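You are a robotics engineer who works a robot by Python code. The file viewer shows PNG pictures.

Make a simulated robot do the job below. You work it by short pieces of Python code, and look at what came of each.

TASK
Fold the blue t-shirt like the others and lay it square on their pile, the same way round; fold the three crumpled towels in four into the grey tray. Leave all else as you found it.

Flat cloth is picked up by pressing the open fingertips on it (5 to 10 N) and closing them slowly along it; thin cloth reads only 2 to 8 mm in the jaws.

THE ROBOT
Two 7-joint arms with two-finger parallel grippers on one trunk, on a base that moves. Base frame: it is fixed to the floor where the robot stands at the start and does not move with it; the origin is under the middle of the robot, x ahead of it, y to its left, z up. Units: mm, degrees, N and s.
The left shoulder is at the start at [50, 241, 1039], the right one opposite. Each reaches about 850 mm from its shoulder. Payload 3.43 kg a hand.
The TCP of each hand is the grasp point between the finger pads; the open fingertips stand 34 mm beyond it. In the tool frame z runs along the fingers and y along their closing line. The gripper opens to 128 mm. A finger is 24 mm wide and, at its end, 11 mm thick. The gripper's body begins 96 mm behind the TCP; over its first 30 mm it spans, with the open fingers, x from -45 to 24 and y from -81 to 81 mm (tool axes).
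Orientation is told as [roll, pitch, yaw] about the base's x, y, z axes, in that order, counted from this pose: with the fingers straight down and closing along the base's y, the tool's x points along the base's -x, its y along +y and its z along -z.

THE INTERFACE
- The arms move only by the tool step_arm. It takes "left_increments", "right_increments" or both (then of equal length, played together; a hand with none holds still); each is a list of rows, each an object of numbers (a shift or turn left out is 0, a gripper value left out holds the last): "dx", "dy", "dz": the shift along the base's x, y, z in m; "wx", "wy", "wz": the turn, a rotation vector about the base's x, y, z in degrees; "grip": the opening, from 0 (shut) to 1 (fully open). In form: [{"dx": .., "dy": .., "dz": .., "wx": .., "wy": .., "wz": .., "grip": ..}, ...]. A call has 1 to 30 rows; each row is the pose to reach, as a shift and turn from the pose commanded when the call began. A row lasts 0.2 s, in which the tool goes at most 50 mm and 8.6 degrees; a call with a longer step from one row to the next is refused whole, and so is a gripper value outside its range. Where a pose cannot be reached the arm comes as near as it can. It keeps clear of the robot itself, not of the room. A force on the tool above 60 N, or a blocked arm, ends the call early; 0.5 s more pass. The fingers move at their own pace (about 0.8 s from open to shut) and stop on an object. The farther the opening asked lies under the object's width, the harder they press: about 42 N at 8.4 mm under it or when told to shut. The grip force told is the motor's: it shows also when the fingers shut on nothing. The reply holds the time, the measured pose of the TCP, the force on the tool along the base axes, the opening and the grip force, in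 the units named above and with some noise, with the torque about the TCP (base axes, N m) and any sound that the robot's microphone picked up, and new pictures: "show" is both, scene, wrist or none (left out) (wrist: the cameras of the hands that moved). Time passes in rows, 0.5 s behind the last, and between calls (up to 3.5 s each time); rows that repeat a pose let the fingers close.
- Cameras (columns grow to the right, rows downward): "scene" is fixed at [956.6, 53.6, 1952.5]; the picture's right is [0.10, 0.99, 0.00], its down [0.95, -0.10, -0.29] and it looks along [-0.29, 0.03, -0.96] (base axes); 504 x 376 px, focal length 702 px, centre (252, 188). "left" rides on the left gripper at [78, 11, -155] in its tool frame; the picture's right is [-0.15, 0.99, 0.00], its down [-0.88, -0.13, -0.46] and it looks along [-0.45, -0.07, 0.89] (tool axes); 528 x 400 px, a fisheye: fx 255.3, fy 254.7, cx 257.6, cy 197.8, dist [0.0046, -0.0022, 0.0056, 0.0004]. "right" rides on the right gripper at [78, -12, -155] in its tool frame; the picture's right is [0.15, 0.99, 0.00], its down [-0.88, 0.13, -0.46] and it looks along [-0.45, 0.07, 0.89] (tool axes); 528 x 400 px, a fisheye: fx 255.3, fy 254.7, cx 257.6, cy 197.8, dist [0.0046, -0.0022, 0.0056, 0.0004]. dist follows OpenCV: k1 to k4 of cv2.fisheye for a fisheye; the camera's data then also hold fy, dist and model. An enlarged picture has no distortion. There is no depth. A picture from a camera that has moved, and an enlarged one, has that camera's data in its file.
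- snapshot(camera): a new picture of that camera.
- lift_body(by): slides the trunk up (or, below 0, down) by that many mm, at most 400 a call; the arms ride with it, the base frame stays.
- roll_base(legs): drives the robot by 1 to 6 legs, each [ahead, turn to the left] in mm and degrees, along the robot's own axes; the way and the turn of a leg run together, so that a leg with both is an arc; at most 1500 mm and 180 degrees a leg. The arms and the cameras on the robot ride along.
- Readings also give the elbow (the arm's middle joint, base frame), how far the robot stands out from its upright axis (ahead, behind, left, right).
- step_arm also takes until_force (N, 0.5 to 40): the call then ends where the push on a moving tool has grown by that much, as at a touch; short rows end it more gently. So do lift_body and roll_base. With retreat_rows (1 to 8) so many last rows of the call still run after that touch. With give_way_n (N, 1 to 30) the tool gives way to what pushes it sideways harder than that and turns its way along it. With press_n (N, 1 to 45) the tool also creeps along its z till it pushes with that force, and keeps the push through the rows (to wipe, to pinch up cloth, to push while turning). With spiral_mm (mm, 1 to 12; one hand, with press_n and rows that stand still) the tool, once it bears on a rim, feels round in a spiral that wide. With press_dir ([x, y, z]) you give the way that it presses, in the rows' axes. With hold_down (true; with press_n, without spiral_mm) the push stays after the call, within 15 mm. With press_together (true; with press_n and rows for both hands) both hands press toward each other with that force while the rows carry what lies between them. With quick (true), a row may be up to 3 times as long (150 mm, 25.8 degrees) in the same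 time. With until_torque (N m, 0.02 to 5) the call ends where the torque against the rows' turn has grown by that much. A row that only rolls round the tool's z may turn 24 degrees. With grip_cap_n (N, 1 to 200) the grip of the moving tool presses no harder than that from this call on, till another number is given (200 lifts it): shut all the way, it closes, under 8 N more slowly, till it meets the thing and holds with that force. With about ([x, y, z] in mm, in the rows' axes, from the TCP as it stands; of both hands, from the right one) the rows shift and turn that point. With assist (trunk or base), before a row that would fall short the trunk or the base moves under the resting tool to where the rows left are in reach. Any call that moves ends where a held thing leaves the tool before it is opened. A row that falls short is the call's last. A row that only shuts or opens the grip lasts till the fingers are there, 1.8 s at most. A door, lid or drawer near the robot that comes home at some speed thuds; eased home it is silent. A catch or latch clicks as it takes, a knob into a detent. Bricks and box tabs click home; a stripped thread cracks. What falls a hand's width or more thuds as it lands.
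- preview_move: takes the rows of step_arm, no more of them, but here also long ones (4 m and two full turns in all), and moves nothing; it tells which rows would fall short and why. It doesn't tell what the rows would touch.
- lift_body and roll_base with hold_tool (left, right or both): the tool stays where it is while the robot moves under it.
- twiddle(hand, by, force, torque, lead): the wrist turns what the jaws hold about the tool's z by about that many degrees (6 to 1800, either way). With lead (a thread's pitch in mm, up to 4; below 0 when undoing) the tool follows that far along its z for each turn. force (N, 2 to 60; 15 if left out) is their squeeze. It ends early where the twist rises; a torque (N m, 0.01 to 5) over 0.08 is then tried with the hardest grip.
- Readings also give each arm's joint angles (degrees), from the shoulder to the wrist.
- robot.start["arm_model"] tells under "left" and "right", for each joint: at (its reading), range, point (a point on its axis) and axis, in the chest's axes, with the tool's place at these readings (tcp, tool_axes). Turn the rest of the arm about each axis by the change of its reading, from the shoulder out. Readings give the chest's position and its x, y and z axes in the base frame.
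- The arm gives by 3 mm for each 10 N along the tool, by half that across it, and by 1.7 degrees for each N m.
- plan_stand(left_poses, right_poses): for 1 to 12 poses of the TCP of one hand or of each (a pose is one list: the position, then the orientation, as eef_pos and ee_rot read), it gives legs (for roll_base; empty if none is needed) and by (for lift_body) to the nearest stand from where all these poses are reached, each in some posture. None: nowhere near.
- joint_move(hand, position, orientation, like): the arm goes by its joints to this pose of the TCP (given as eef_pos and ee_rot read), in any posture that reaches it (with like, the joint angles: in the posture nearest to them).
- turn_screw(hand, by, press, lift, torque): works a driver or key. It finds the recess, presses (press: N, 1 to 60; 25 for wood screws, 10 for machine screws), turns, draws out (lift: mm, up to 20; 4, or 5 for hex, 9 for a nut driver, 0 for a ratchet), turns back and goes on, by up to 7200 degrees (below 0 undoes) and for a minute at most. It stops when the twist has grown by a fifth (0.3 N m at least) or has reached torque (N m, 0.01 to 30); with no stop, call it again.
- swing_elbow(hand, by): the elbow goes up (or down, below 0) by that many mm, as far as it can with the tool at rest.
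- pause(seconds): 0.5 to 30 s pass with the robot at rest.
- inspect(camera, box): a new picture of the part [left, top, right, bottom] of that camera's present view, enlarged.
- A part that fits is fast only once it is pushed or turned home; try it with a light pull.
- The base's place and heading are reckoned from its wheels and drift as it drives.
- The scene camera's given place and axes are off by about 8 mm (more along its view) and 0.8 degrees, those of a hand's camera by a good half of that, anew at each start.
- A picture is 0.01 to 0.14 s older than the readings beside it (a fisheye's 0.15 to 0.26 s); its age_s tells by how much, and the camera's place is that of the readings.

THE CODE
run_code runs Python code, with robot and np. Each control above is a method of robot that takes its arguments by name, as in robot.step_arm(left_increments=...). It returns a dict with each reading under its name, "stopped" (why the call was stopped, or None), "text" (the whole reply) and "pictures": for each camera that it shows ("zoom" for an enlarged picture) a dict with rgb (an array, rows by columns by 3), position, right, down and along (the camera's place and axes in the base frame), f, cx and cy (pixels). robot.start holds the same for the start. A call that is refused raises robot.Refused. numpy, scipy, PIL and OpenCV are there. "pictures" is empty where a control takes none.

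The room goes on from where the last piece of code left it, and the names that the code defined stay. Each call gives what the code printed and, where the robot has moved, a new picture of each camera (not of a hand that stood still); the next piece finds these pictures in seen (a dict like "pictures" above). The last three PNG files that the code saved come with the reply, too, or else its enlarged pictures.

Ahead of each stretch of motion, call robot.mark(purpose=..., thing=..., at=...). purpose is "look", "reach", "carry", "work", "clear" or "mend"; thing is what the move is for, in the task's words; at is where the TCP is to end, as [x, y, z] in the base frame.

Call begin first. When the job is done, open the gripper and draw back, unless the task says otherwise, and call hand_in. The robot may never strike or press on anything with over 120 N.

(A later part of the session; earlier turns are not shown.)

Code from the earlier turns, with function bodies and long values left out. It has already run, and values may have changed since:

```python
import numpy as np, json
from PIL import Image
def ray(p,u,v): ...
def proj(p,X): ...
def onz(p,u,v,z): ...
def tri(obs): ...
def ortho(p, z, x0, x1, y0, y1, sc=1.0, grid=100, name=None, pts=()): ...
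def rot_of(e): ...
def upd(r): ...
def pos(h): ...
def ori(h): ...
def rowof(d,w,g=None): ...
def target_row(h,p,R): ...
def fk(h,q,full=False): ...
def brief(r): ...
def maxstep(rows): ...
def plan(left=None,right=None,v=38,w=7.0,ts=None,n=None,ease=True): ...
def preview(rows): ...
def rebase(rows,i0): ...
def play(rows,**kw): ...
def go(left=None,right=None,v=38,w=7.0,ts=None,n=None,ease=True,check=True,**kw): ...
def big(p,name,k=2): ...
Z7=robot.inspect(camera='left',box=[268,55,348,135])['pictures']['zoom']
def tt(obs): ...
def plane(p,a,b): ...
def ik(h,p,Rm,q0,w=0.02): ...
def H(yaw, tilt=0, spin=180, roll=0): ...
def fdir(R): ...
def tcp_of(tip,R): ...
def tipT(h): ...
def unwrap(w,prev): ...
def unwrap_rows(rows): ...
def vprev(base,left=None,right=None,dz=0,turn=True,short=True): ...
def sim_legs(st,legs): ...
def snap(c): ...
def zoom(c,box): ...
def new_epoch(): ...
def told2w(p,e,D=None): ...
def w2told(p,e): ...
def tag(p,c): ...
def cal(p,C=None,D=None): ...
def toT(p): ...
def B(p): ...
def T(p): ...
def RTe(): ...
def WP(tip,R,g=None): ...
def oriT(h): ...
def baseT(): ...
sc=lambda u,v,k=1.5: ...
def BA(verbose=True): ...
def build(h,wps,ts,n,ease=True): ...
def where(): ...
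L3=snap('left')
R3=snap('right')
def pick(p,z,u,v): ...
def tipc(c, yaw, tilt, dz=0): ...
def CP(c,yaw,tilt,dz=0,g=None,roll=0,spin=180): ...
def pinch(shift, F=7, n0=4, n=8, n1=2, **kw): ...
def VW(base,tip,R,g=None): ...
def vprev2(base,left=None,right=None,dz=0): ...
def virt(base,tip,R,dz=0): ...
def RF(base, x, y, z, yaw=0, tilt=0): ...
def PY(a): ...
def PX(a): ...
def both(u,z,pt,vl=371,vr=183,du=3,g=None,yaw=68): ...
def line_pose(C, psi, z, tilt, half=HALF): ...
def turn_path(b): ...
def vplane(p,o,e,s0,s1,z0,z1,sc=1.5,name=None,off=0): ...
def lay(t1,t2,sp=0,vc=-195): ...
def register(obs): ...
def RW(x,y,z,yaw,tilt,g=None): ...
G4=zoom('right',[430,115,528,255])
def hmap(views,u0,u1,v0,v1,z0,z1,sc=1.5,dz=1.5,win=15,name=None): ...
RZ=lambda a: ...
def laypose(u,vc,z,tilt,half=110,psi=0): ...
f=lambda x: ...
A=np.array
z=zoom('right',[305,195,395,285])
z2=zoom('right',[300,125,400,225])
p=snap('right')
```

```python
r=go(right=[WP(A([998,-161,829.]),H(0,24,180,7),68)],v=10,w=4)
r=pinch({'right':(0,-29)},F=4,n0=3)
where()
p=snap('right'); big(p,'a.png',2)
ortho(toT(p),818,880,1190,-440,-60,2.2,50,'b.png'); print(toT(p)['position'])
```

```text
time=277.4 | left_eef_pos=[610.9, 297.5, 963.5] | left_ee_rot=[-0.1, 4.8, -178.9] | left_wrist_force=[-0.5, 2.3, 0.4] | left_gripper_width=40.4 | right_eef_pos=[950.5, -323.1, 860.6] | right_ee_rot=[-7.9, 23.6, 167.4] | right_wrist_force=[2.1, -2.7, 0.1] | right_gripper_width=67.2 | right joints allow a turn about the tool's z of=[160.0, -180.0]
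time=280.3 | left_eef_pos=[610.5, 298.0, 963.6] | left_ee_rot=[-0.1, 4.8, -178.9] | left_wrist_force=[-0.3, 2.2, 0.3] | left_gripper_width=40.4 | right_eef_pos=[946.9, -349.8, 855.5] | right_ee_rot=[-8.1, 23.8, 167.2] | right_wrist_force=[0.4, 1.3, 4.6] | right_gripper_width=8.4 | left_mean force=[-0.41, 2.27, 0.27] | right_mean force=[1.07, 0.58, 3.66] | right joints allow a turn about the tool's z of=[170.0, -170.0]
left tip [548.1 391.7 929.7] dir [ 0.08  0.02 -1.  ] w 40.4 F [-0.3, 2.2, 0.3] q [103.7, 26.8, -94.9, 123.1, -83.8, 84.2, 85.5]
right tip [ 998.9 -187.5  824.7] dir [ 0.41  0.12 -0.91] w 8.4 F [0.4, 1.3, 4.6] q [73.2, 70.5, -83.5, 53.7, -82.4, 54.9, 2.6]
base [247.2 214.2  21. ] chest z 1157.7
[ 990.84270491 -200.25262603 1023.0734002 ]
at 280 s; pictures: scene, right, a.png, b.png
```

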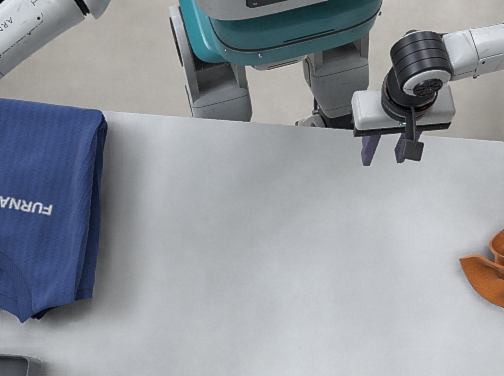

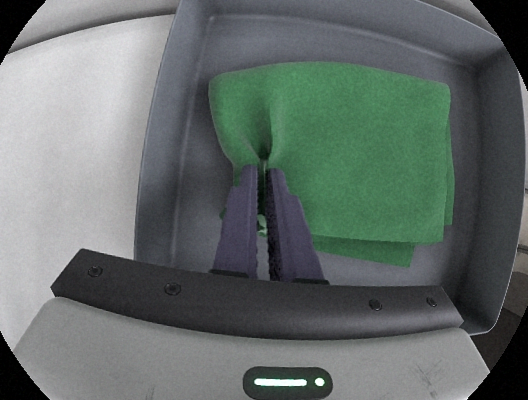

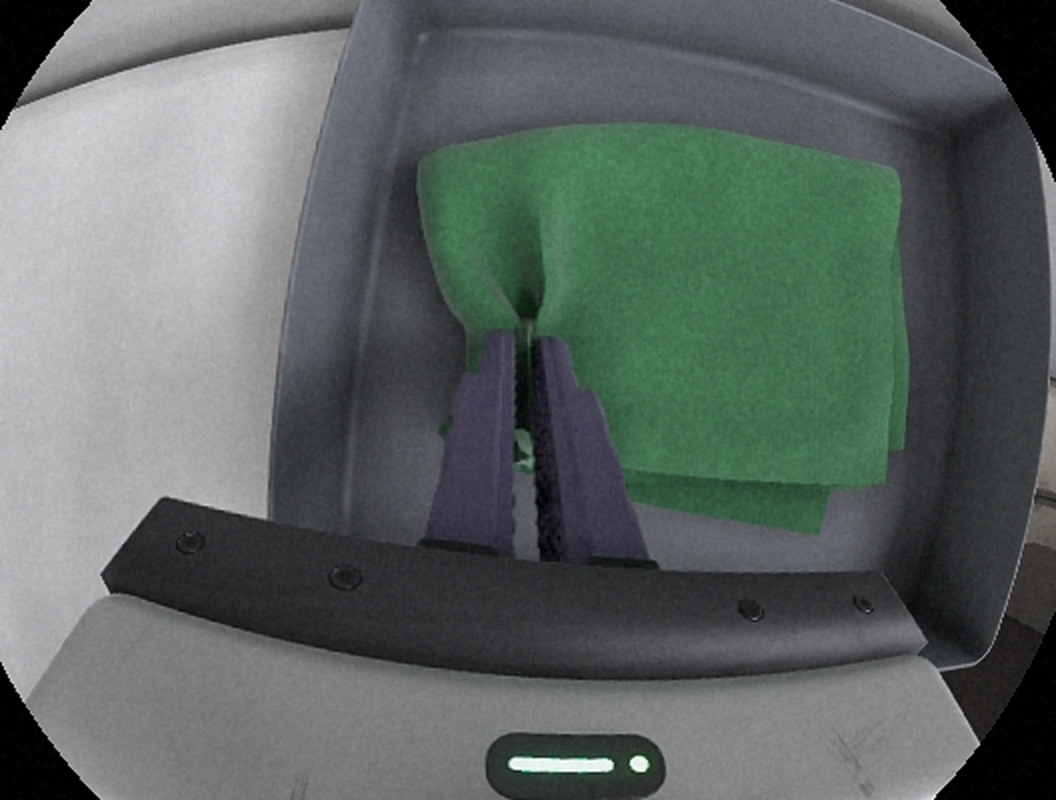

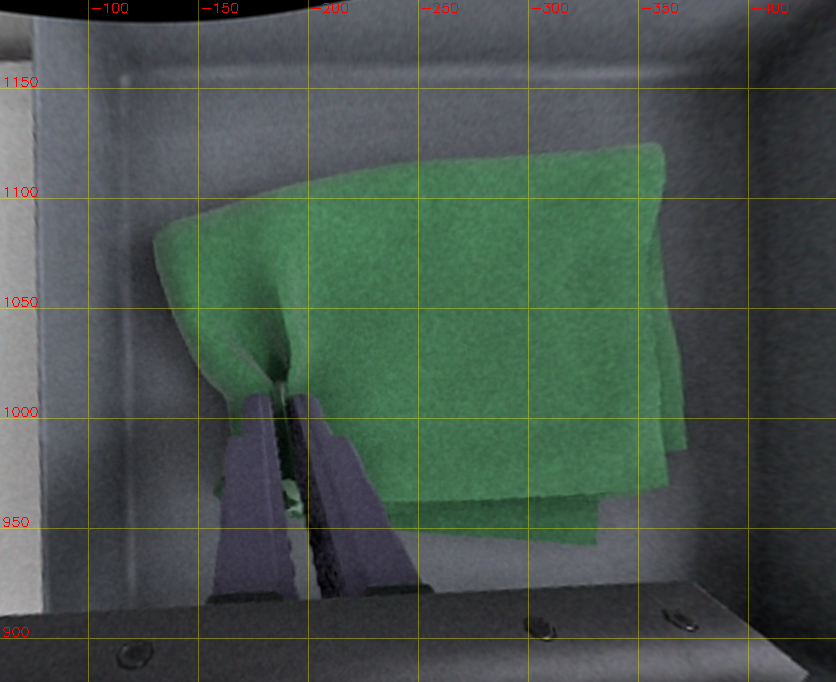

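```python
r=go(right=[WP(A([998,-182,842.]),H(0,24,180,4)),WP(A([998,-165,856.]),H(0,24,180,0))],v=12,w=4)
where()
p=snap('right'); big(p,'a.png',2)
ortho(toT(p),818,880,1190,-440,-60,2.2,50,'b.png'); print(toT(p)['position'])
```

```text
time=281.6 | left_eef_pos=[610.9, 297.5, 963.6] | left_ee_rot=[-0.1, 4.8, -178.9] | left_wrist_force=[-0.4, 2.1, 0.4] | left_gripper_width=40.4 | right_eef_pos=[949.3, -325.3, 884.2] | right_ee_rot=[0.1, 23.9, 170.3] | right_wrist_force=[2.2, -0.3, -3.7] | right_gripper_width=8.0 | right joints allow a turn about the tool's z of=[150.0, -190.0]
left tip [548.6 391.2 929.7] dir [ 0.08  0.02 -1.  ] w 40.4 F [-0.4, 2.1, 0.4] q [103.7, 26.8, -94.9, 123.0, -83.8, 84.2, 85.5]
right tip [ 997.1 -167.1  853.1] dir [ 0.41 -0.   -0.91] w 8.0 F [2.2, -0.3, -3.7] q [79.1, 71.2, -85.8, 64.7, -97.5, 60.0, 16.7]
base [247.2 214.2  21. ] chest z 1157.6
[ 989.4084948  -153.66612478 1051.56503886]
at 282 s; pictures: scene, right, a.png, b.png
```

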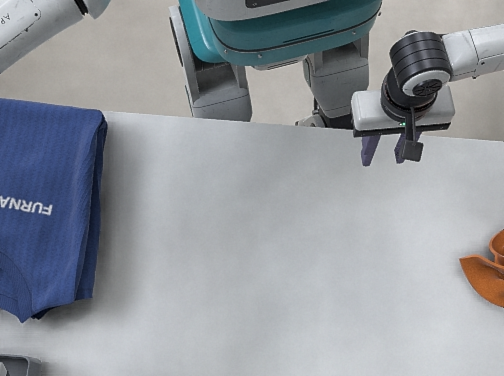

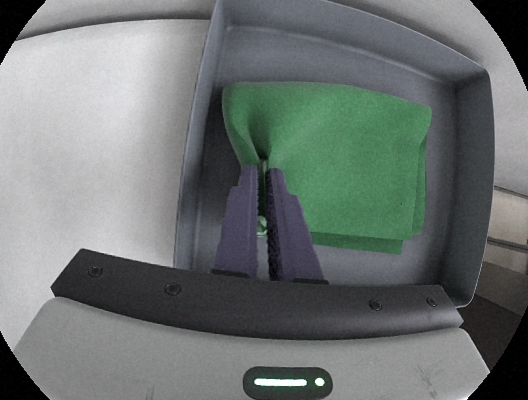

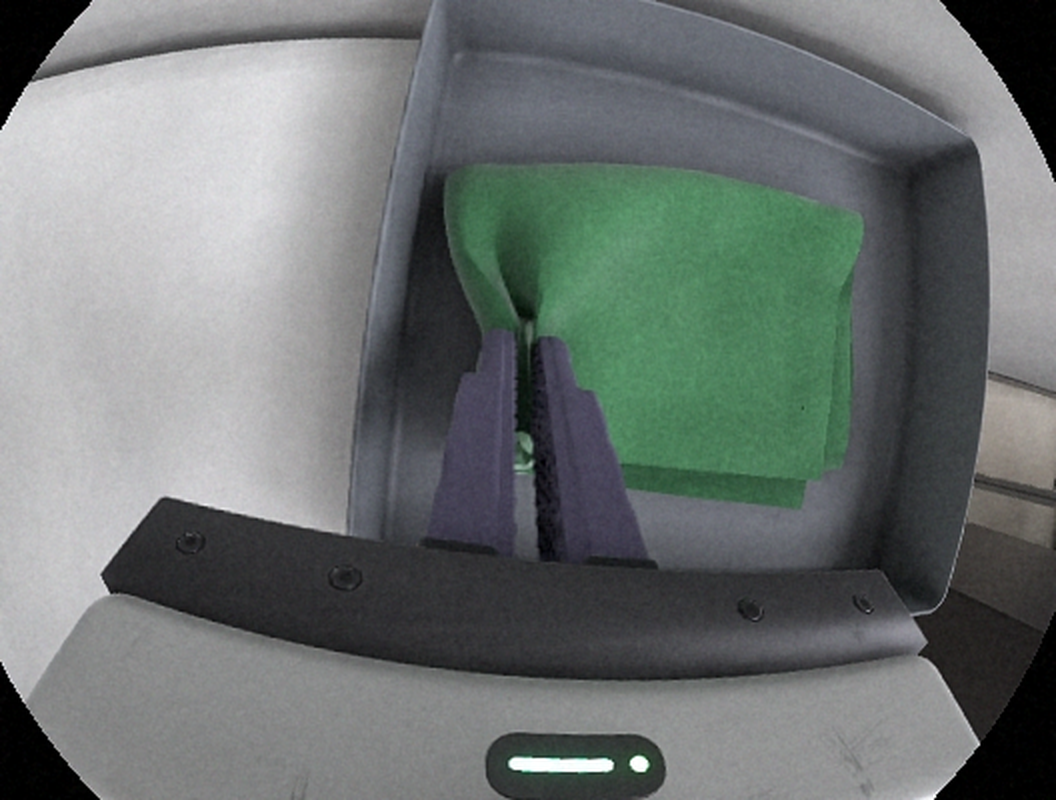

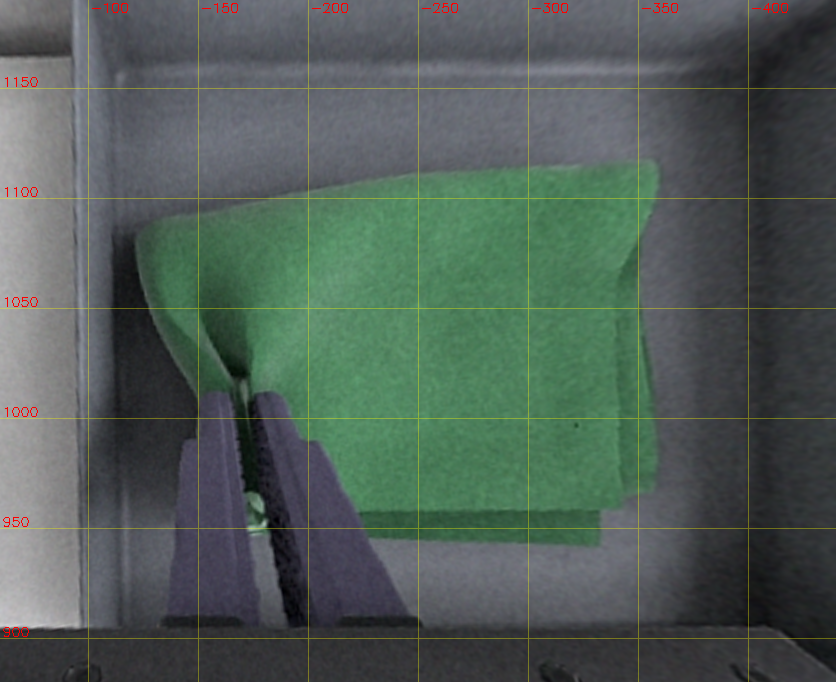

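```python
robot.mark(purpose='clear',thing='green towel',at=[round(float(x)) for x in B(tcp_of(np.array([985,-150,940.]),H(0,24)))])
r=go(right=[WP(A([998,-157,840.]),H(0,24,180,2)),WP(A([998,-157,826.]),H(0,24,180,6))],v=14,w=4)
r=go(right=[WP(A([998,-146,826.]),H(0,24,180,7),40)],n=5)
r=go(right=[WP(A([996,-150,870.]),H(0,24,180,4),44),WP(A([985,-150,940.]),H(0,24,180,0),44)],v=26)
where()
p=snap('right'); big(p,'a.png',2)
ortho(toT(p),818,880,1190,-440,-60,2.2,50,'b.png'); print(toT(p)['position']); GB=p
```

```text
time=282.5 | left_eef_pos=[610.7, 297.8, 963.6] | left_ee_rot=[-0.1, 4.8, -178.9] | left_wrist_force=[-0.5, 2.0, 0.7] | left_gripper_width=40.4 | right_eef_pos=[951.7, -318.6, 858.3] | right_ee_rot=[-6.3, 24.0, 168.0] | right_wrist_force=[1.2, -0.8, 2.5] | right_gripper_width=8.0 | right joints allow a turn about the tool's z of=[160.0, -180.0]
time=283.7 | left_eef_pos=[610.8, 297.6, 963.6] | left_ee_rot=[-0.1, 4.8, -178.9] | left_wrist_force=[-0.4, 1.9, 0.6] | left_gripper_width=40.4 | right_eef_pos=[952.7, -309.2, 856.1] | right_ee_rot=[-7.7, 23.9, 167.3] | right_wrist_force=[2.3, -2.1, 3.4] | right_gripper_width=40.0 | right joints allow a turn about the tool's z of=[160.0, -180.0]
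time=285.4 | left_eef_pos=[610.9, 297.5, 963.5] | left_ee_rot=[-0.1, 4.8, -178.9] | left_wrist_force=[-0.4, 2.1, 0.5] | left_gripper_width=40.4 | right_eef_pos=[939.6, -306.2, 969.8] | right_ee_rot=[-0.3, 24.1, 170.3] | right_wrist_force=[3.2, -1.0, -2.8] | right_gripper_width=44.0 | right joints allow a turn about the tool's z of=[150.0, -190.0]
left tip [548.6 391.2 929.6] dir [ 0.08  0.02 -1.  ] w 40.4 F [-0.4, 2.1, 0.5] q [103.7, 26.8, -94.9, 123.0, -83.8, 84.2, 85.5]
right tip [ 984.5 -149.6  938.8] dir [ 0.41  0.   -0.91] w 44.0 F [3.2, -1.0, -2.8] q [86.9, 73.7, -80.5, 72.1, -100.6, 73.1, 19.8]
base [247.2 214.2  21. ] chest z 1157.6
[ 976.13438939 -137.42038397 1137.2648574 ]
at 285 s; pictures: scene, right, a.png, b.png
```

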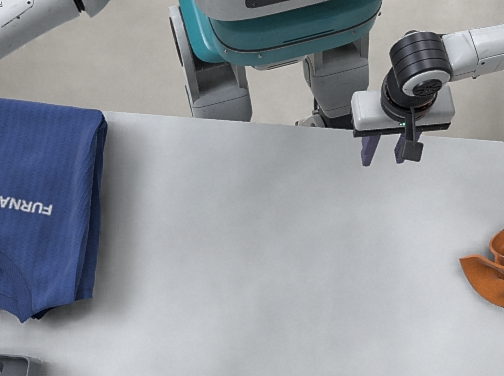

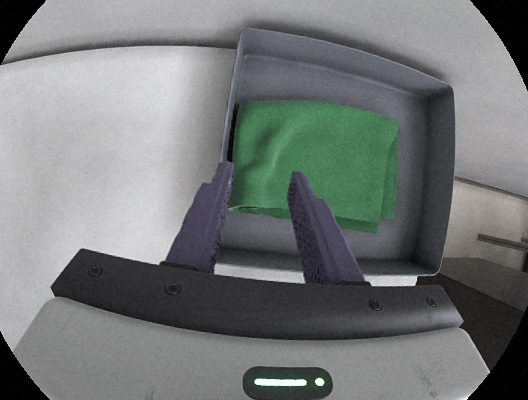

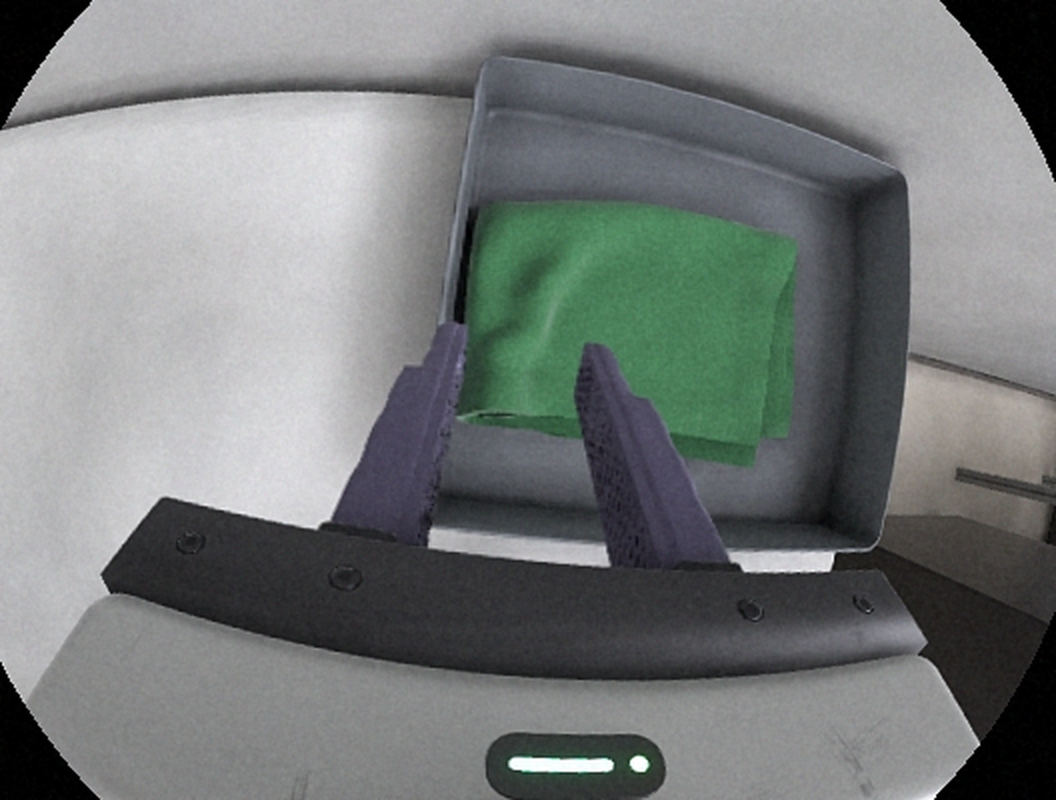

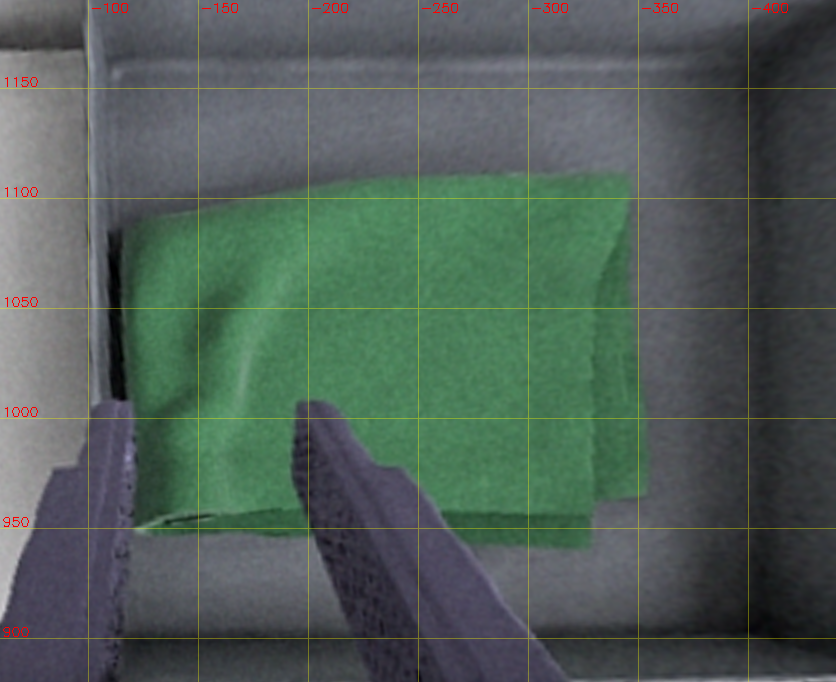

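```python
L=snap('left'); big(L,'a.png',2); print(toT(L)['position'])
z=zoom('left',[0,20,200,220]); big(z,'b.png',1.6); OZ1=z
s=zoom('scene',[424,200,504,330]); big(s,'c.png',1.3); OS1=s
```

```text
[ 606.52269693  393.9167599  1122.6938321 ]
at 285 s; pictures: a.png, b.png, c.png
```

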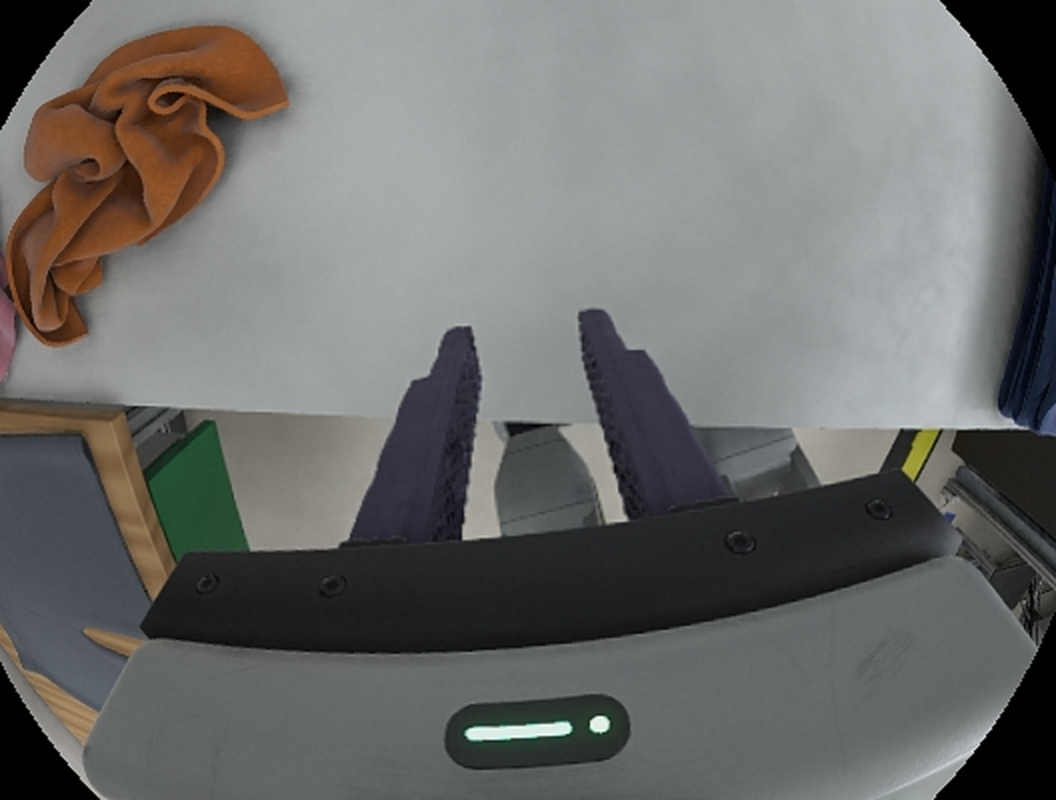

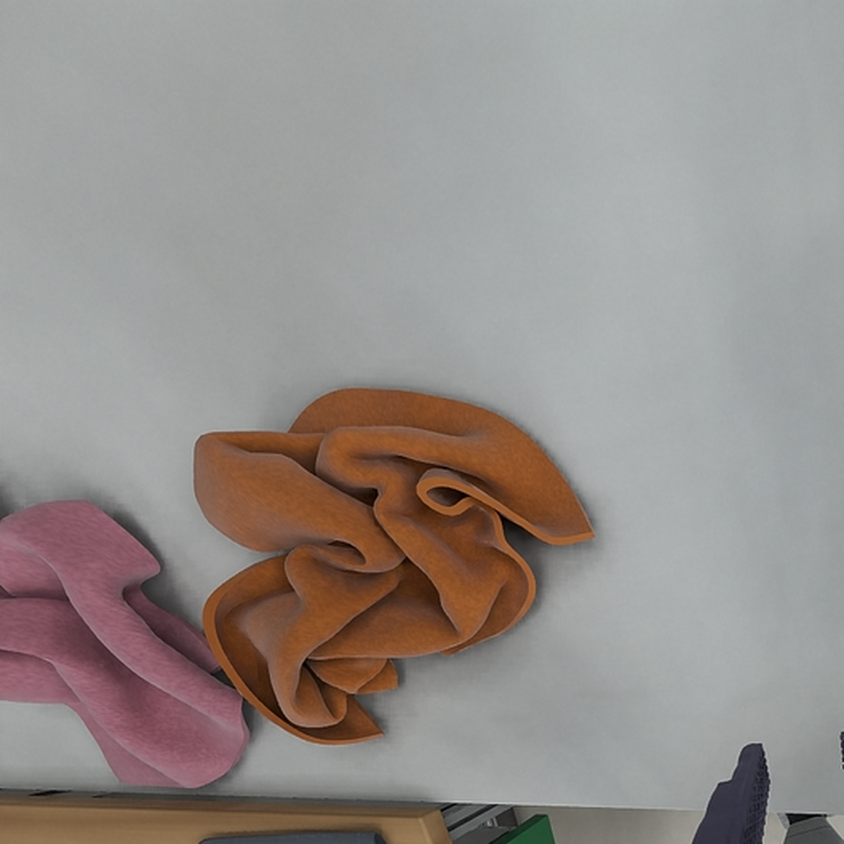

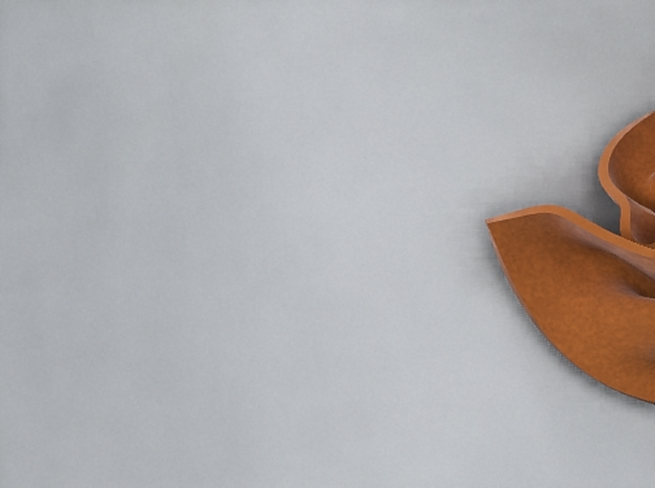

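```python
def subzoom(c,zp,x0,y0,x1,y1,k):
    # box given in a zoom picture (displayed at k) -> zoom of the camera
    cam=snap(c)
    pts=[]
    for (x,y) in [(x0,y0),(x1,y0),(x0,y1),(x1,y1)]:
        o,d=ray(zp,x/k,y/k); pts.append(proj(cam,o+d*1000))
    pts=np.array(pts); ctr=pts.mean(0); h=np.abs(pts-ctr).max()
    return zoom(c,[max(0,ctr[0]-h),max(0,ctr[1]-h),ctr[0]+h,ctr[1]+h])
z=zoom('left',[0,95,90,185]); big(z,'a.png',1.8); OZ2=z
z=zoom('left',[55,10,155,125]); big(z,'b.png',1.8); OZ3=z
ortho(toT(OZ1),815,480,860,500,960,2.0,50,'c.png')
```

```text
at 285 s; pictures: a.png, b.png, c.png
```

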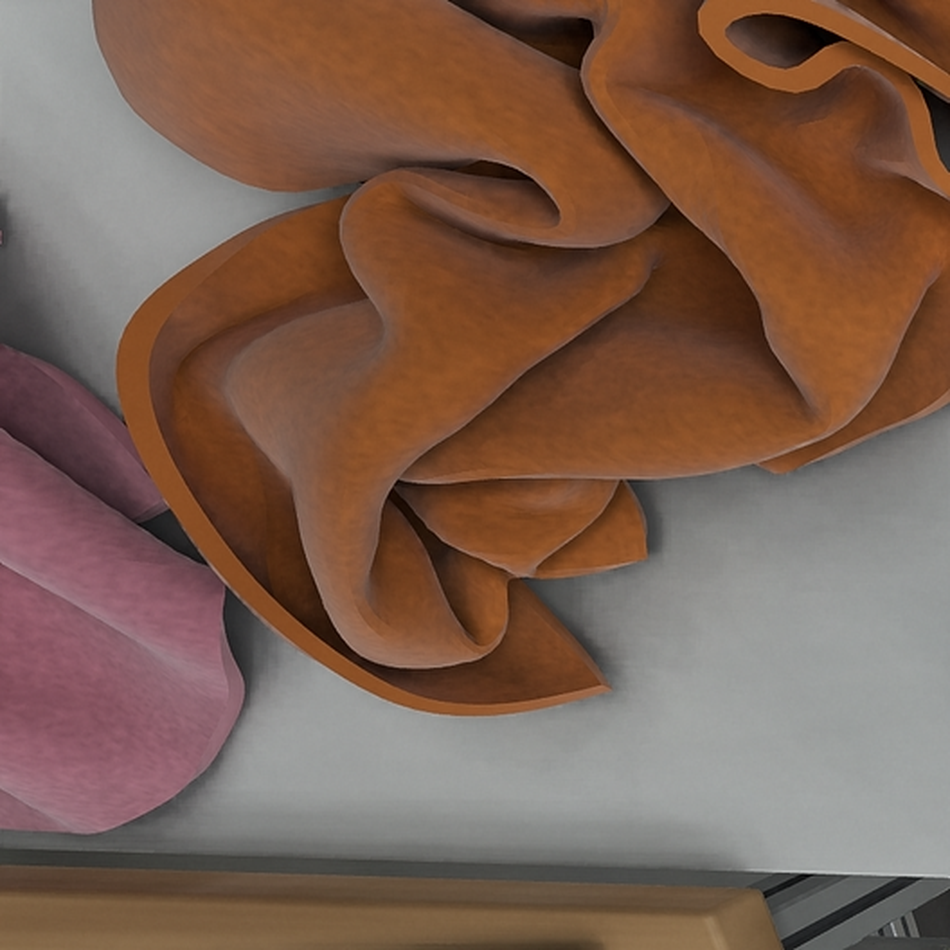

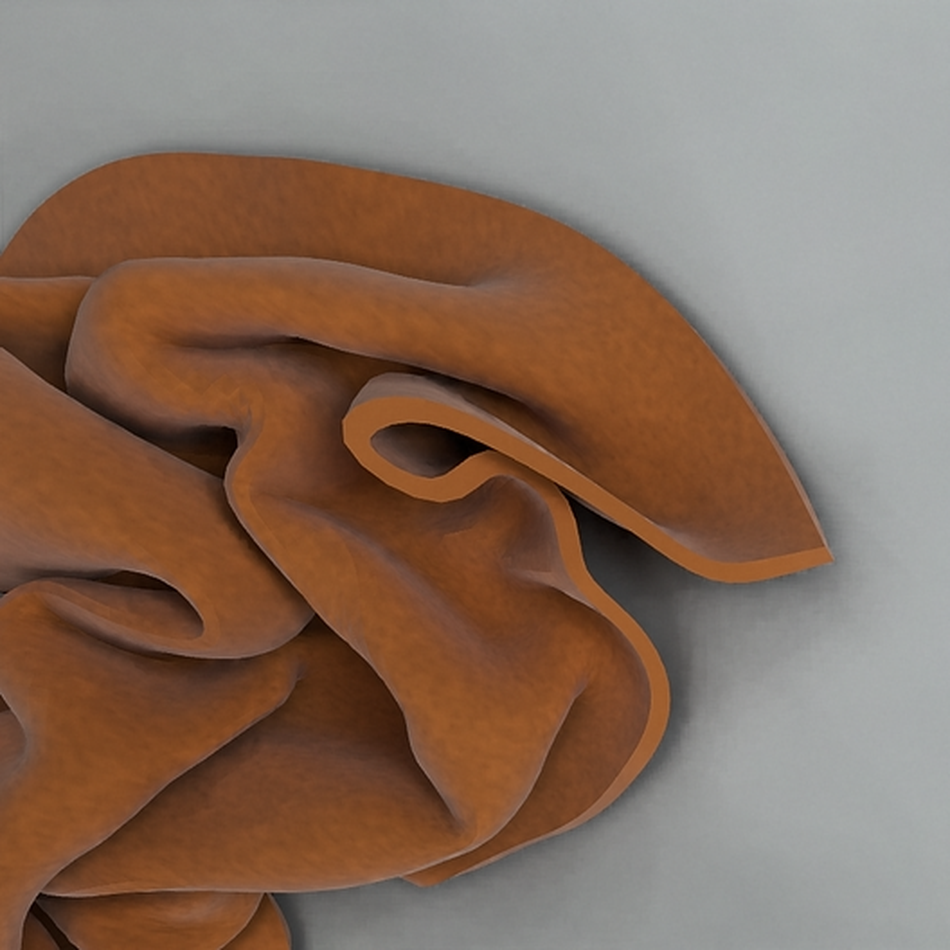

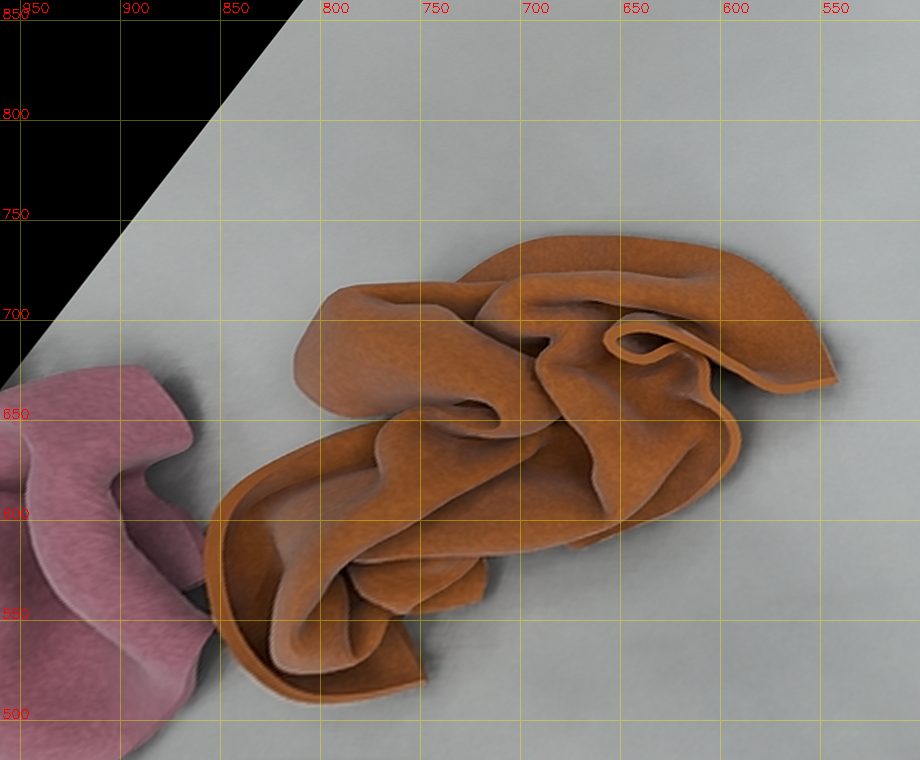

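```python
print(tt([(OZ3,830/1.8,555/1.8),(OS1,487/1.3,221/1.3)]))
print(tt([(OZ3,668/1.8,700/1.8),(OS1,600/1.3,170/1.3)]))
for k,v in list(globals().items()):
    if k.startswith('_'): continue
    if isinstance(v,(tuple,list,np.ndarray)):
        try:
            a=np.array(v,float)
            if a.size<=8: print(k,np.round(a,1).tolist(),end='; ')
        except Exception: pass
print()
```

```text
(array([676., 557., 784.]), [1.0, 1.0])
(array([642., 617., 768.]), [3.4, 3.4])
v [1109.8, 503.0, 799.8]; c [330.0, 202.0]; le [0.0, -30.0, 5.0]; re [0.0, -30.0, -15.0]; b [247.2, 214.2, 21.0]; ZT [802.0]; pl [501.6, 385.9]; q [118.0, 28.4, -93.6, 144.0, -64.4, 97.3, -112.2]; e [171.4, -142.0]; base [290.0, 300.0, 30.0]; goal [235.0, 215.0, 0.0]; x [338.0, -56.3, 35.7]; legs [[-200.0, -72.0], [338.0, -56.3], [338.0, 35.7]]; EP [9.0]; uv [180.0, 870.0]; tgt [261.6, 224.4, 20.0]; cu [1001.6, -83.7]; c2 [478.0, -25.0]; hm [474.6, 41.4]; nk [1174.6, 219.7]; d [-0.2, 0.3, -0.9]; m [0.5, 0.8]; E [978.0, -68.6]; top [520.0, 1100.0]; cl [0.9, -0.4]; cr [0.9, 0.4]; pr [503.6, 192.1]; A_g [557.5, 351.0]; B_g [584.0, 131.0]; nn [1.0, 0.1]; b2 [50.0, -110.0, -10.0]; C0 [580.7, 242.2]; Cn [650.7, 424.6]; c1 [460.0, -40.0]; c3 [530.0, -20.0]; eu [0.8, -0.6]; nu [0.6, 0.8]; a [262.0, 386.0]; X [720.0, 327.0, 932.0]; er [3.6, 3.6]; o [-225.9, 890.8, 1483.1]; 
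at 285 s; pictures: none, as the robot has not moved
```

```python
ims=[]
for k,v in list(globals().items()):
    if isinstance(v,dict) and 'rgb' in v and 'position' in v and not k.startswith('_'):
        try:
            q=toT(v); uv=proj(q,[620,700,830]); Hh,W=q['rgb'].shape[:2]
            D=np.array([620,700,830])-q['position']
            if D@q['along']>0 and 0<uv[0]<W and 0<uv[1]<Hh: print(k,q['position'].round(),'mm/px',round(np.linalg.norm(D)/q['f'],2),uv.round())
        except Exception as e: pass
```

```text
v [ 607.  394. 1123.] mm/px 0.75 [123. 412.]
z [ 607.  394. 1123.] mm/px 0.75 [123. 412.]
L1 [ 354.  416. 1348.] mm/px 2.54 [336.  84.]
R1 [ 392.  -15. 1345.] mm/px 3.57 [501. 126.]
Z1 [ 354.  416. 1348.] mm/px 0.82 [245. 282.]
Z7 [ 354.  416. 1348.] mm/px 0.5 [410. 212.]
Z8 [ 354.  416. 1348.] mm/px 0.6 [ 99. 341.]
Za [ 354.  416. 1348.] mm/px 2.28 [ 15. 469.]
Zc [ 392.  -15. 1345.] mm/px 4.06 [372. 385.]
Lz [ 380.  367. 1151.] mm/px 2.04 [431. 237.]
Rz [ 372.  -51. 1133.] mm/px 3.32 [483. 303.]
L2 [ 389.  819. 1347.] mm/px 2.27 [122.  19.]
R2 [ 606.  444. 1345.] mm/px 2.25 [384.  33.]
Y4 [ 389.  819. 1347.] mm/px 2.11 [389. 325.]
L3 [ 562.  498. 1068.] mm/px 1.24 [64. 74.]
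R3 [ 907.  590. 1064.] mm/px 1.51 [ 13. 375.]
L4 [ 927.  370. 1131.] mm/px 2.12 [ 82. 361.]
L5 [ 607.  394. 1123.] mm/px 1.66 [ 48. 103.]
L [ 607.  394. 1123.] mm/px 1.66 [ 48. 103.]
G4 [ 101.  412. 1223.] mm/px 1.42 [213. 277.]
OZ1 [ 607.  394. 1123.] mm/px 1.83 [233. 377.]
OZ2 [ 607.  394. 1123.] mm/px 0.76 [321. 183.]
OZ3 [ 607.  394. 1123.] mm/px 0.75 [123. 412.]
at 285 s; pictures: none, as the robot has not moved
```

```python
big(Z7,'a.png',1.8)
a=ortho(toT(Z7),815,480,860,500,960,2.0,50,'b.png')
a=ortho(toT(L3),815,480,860,500,960,2.0,50); b_=ortho(toT(R3),815,480,860,500,960,2.0,50)
Image.fromarray(np.hstack([a,b_])).resize((1380,570)).save('c.png')
```

```text
at 285 s; pictures: a.png, b.png, c.png
```

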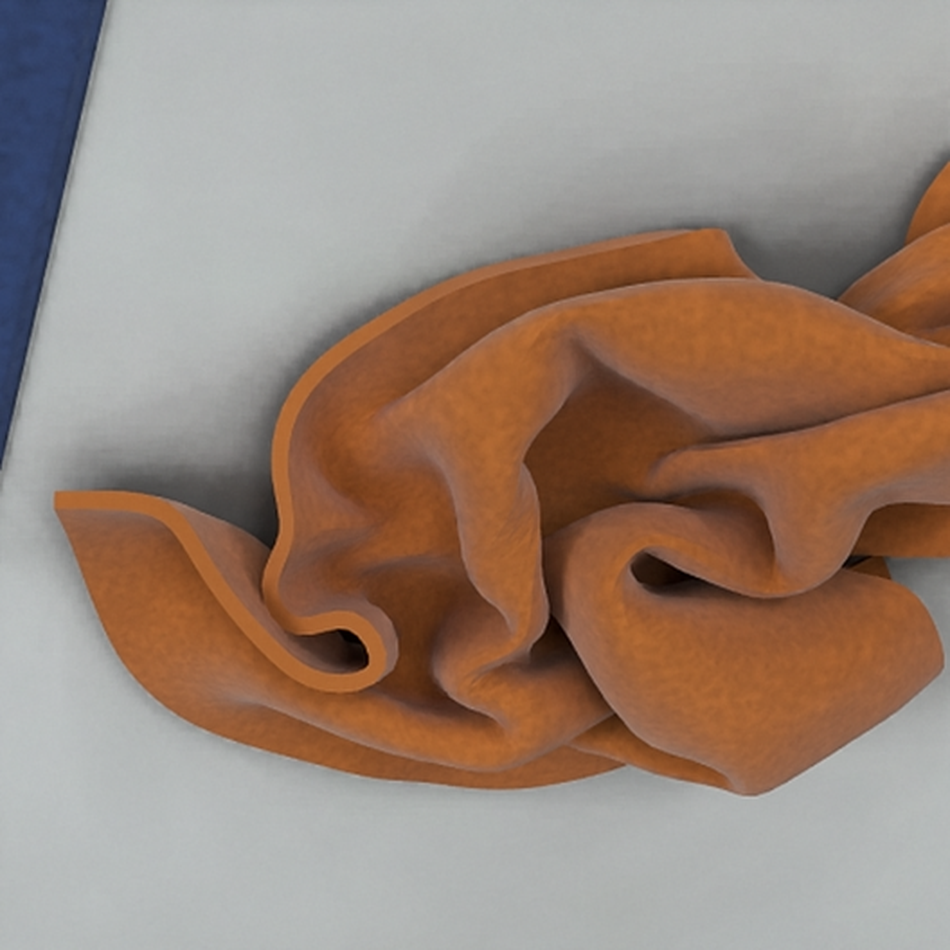

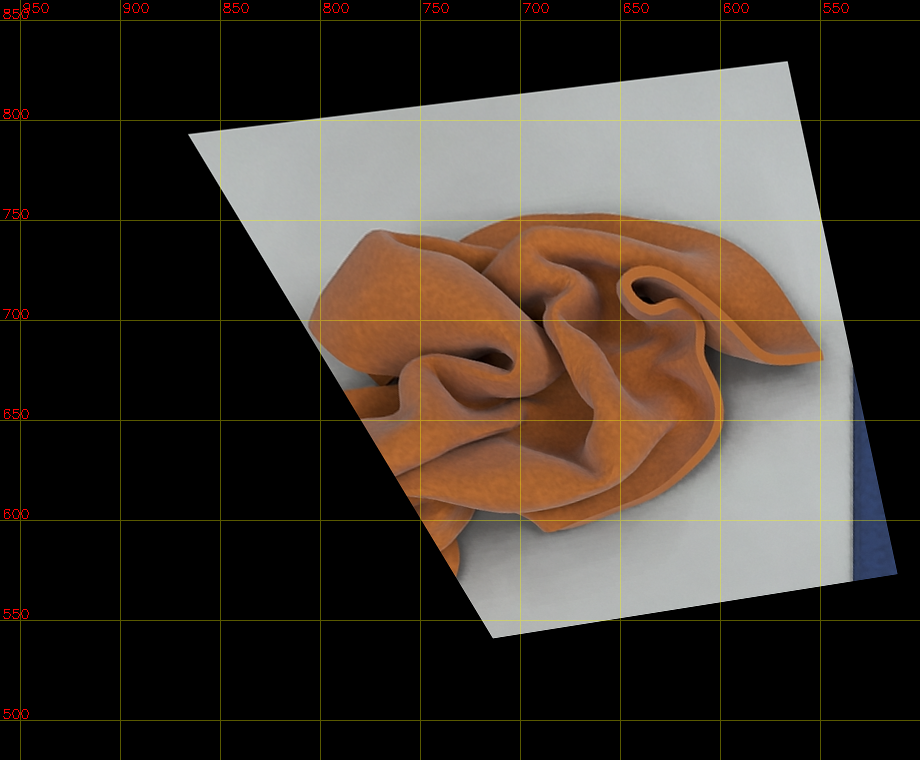

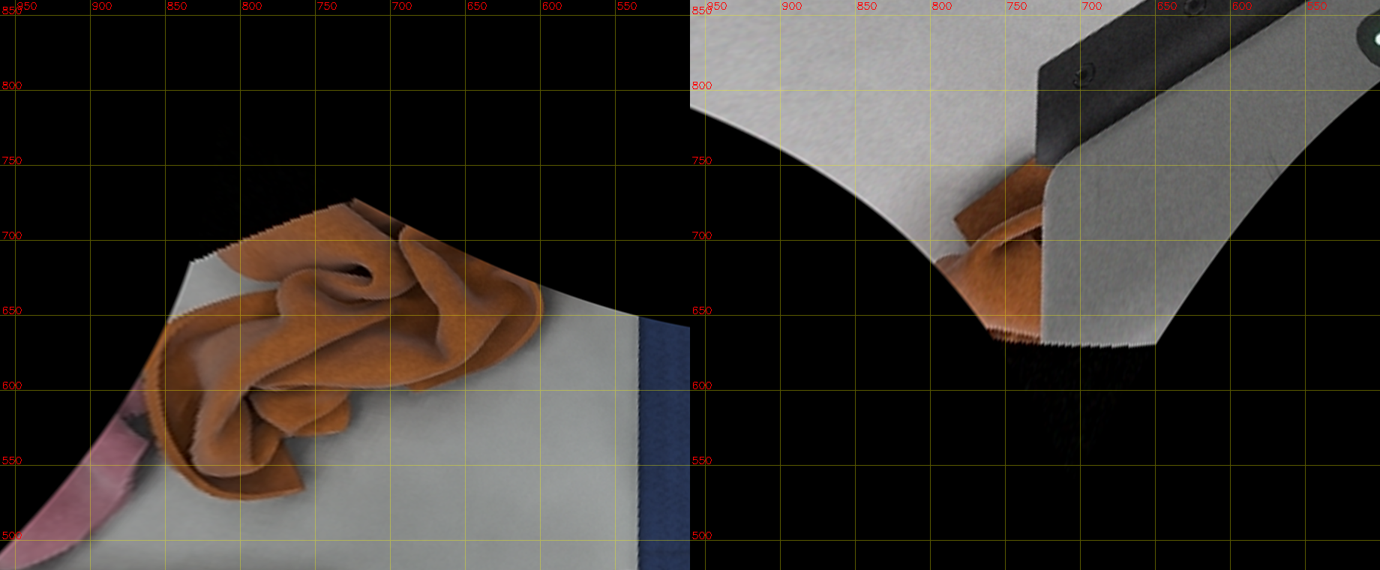

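```python
im=Image.fromarray(R3['rgb']); uv=proj(toT(R3),[720,760,810]); print(uv)
im.crop((0,int(uv[1])-70,110,400)).resize((880,int((400-int(uv[1])+70)*8)),Image.LANCZOS).save('a.png')
big(G4,'b.png',1.8)
# stereo of the C1-C2 edge: epipolar matching of two traced curves
e1=np.array([(830,555),(780,566),(730,573),(700,566),(660,540),(600,500),(540,462),(470,425),(420,409),(375,413),(356,437),(375,467),(435,490),(470,472),(495,463),(545,485),(570,530),(578,570),(600,603),(640,640),(660,690),(650,750),(620,795),(570,832),(500,858),(432,883)])/1.8
e2=np.array([(56,498),(110,498),(160,508),(185,535),(215,585),(255,638),(300,672),(340,684),(372,672),(377,645),(355,622),(320,622),(290,620),(270,590),(277,555),(286,520),(280,460),(290,405),(325,360),(385,315),(450,283),(540,258),(630,240),(722,232)])/1.8
def dens(e,n):
    s=np.r_[0,np.cumsum(np.linalg.norm(np.diff(e,axis=0),axis=1))]; t=np.linspace(0,s[-1],n); return np.c_[np.interp(t,s,e[:,0]),np.interp(t,s,e[:,1])]
qa,qb=toT(OZ3),dict(toT(Z7))
# shift the old camera so that the two corners meet on the table
for z0 in (808,):
    d=np.mean([onz(qa,*e1[0],z0)-onz(qb,*e2[0],z0),onz(qa,*e1[-1],z0)-onz(qb,*e2[-1],z0)],0); print(onz(qa,*e1[0],z0),onz(qb,*e2[0],z0),onz(qa,*e1[-1],z0),onz(qb,*e2[-1],z0))
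qb['position']=qb['position']+d
a_,b_=dens(e1,80),dens(e2,80)
RA=[ray(qa,*x) for x in a_]; RB=[ray(qb,*x) for x in b_]
Cst=np.zeros((80,80)); XX=np.zeros((80,80,3))
for i,(o1,d1) in enumerate(RA):
    for j,(o2,d2) in enumerate(RB):
        M=np.c_[d1,-d2]; t=np.linalg.lstsq(M,o2-o1,rcond=None)[0]; p1=o1+t[0]*d1;p2=o2+t[1]*d2; Cst[i,j]=np.linalg.norm(p1-p2); XX[i,j]=(p1+p2)/2
Dd=np.full((80,80),1e9); Dd[0,0]=0; bk={}
for i in range(80):
    for j in range(80):
        if i==j==0: continue
        c=[(Dd[i-1,j-1] if i and j else 1e9,(i-1,j-1)),(Dd[i-1,j]+2 if i else 1e9,(i-1,j)),(Dd[i,j-1]+2 if j else 1e9,(i,j-1))]; m=min(c); Dd[i,j]=m[0]+Cst[i,j]; bk[i,j]=m[1]
P=[(79,79)]
while P[-1]!=(0,0): P.append(bk[P[-1]])
Xs=np.array([XX[p] for p in P[::-1]]); from scipy.ndimage import gaussian_filter1d
Xs=gaussian_filter1d(Xs,1.2,axis=0,mode='nearest'); print(Xs[::4].round()); print('len',np.linalg.norm(np.diff(Xs,axis=0),axis=1).sum())
```

```text
[ 27.64256521 284.87832481]
[671.15276089 544.24011965 808.        ] [686.08196995 550.8554525  808.        ] [585.66021457 675.22452332 808.        ] [597.71260572 690.82512311 808.        ]
[[669. 541. 814.]
 [667. 554. 815.]
 [664. 565. 825.]
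 [668. 573. 834.]
 [673. 580. 841.]
 [678. 587. 846.]
 [682. 597. 849.]
 [685. 608. 850.]
 [680. 616. 856.]
 [674. 616. 854.]
 [676. 614. 841.]
 [679. 603. 835.]
 [671. 593. 837.]
 [659. 590. 837.]
 [650. 590. 826.]
 [638. 589. 819.]
 [625. 593. 820.]
 [624. 608. 799.]
 [617. 620. 792.]
 [605. 628. 804.]
 [599. 641. 803.]
 [594. 654. 803.]
 [589. 667. 805.]
 [586. 680. 804.]]
len 334.57688747558774
at 285 s; pictures: a.png, b.png
```

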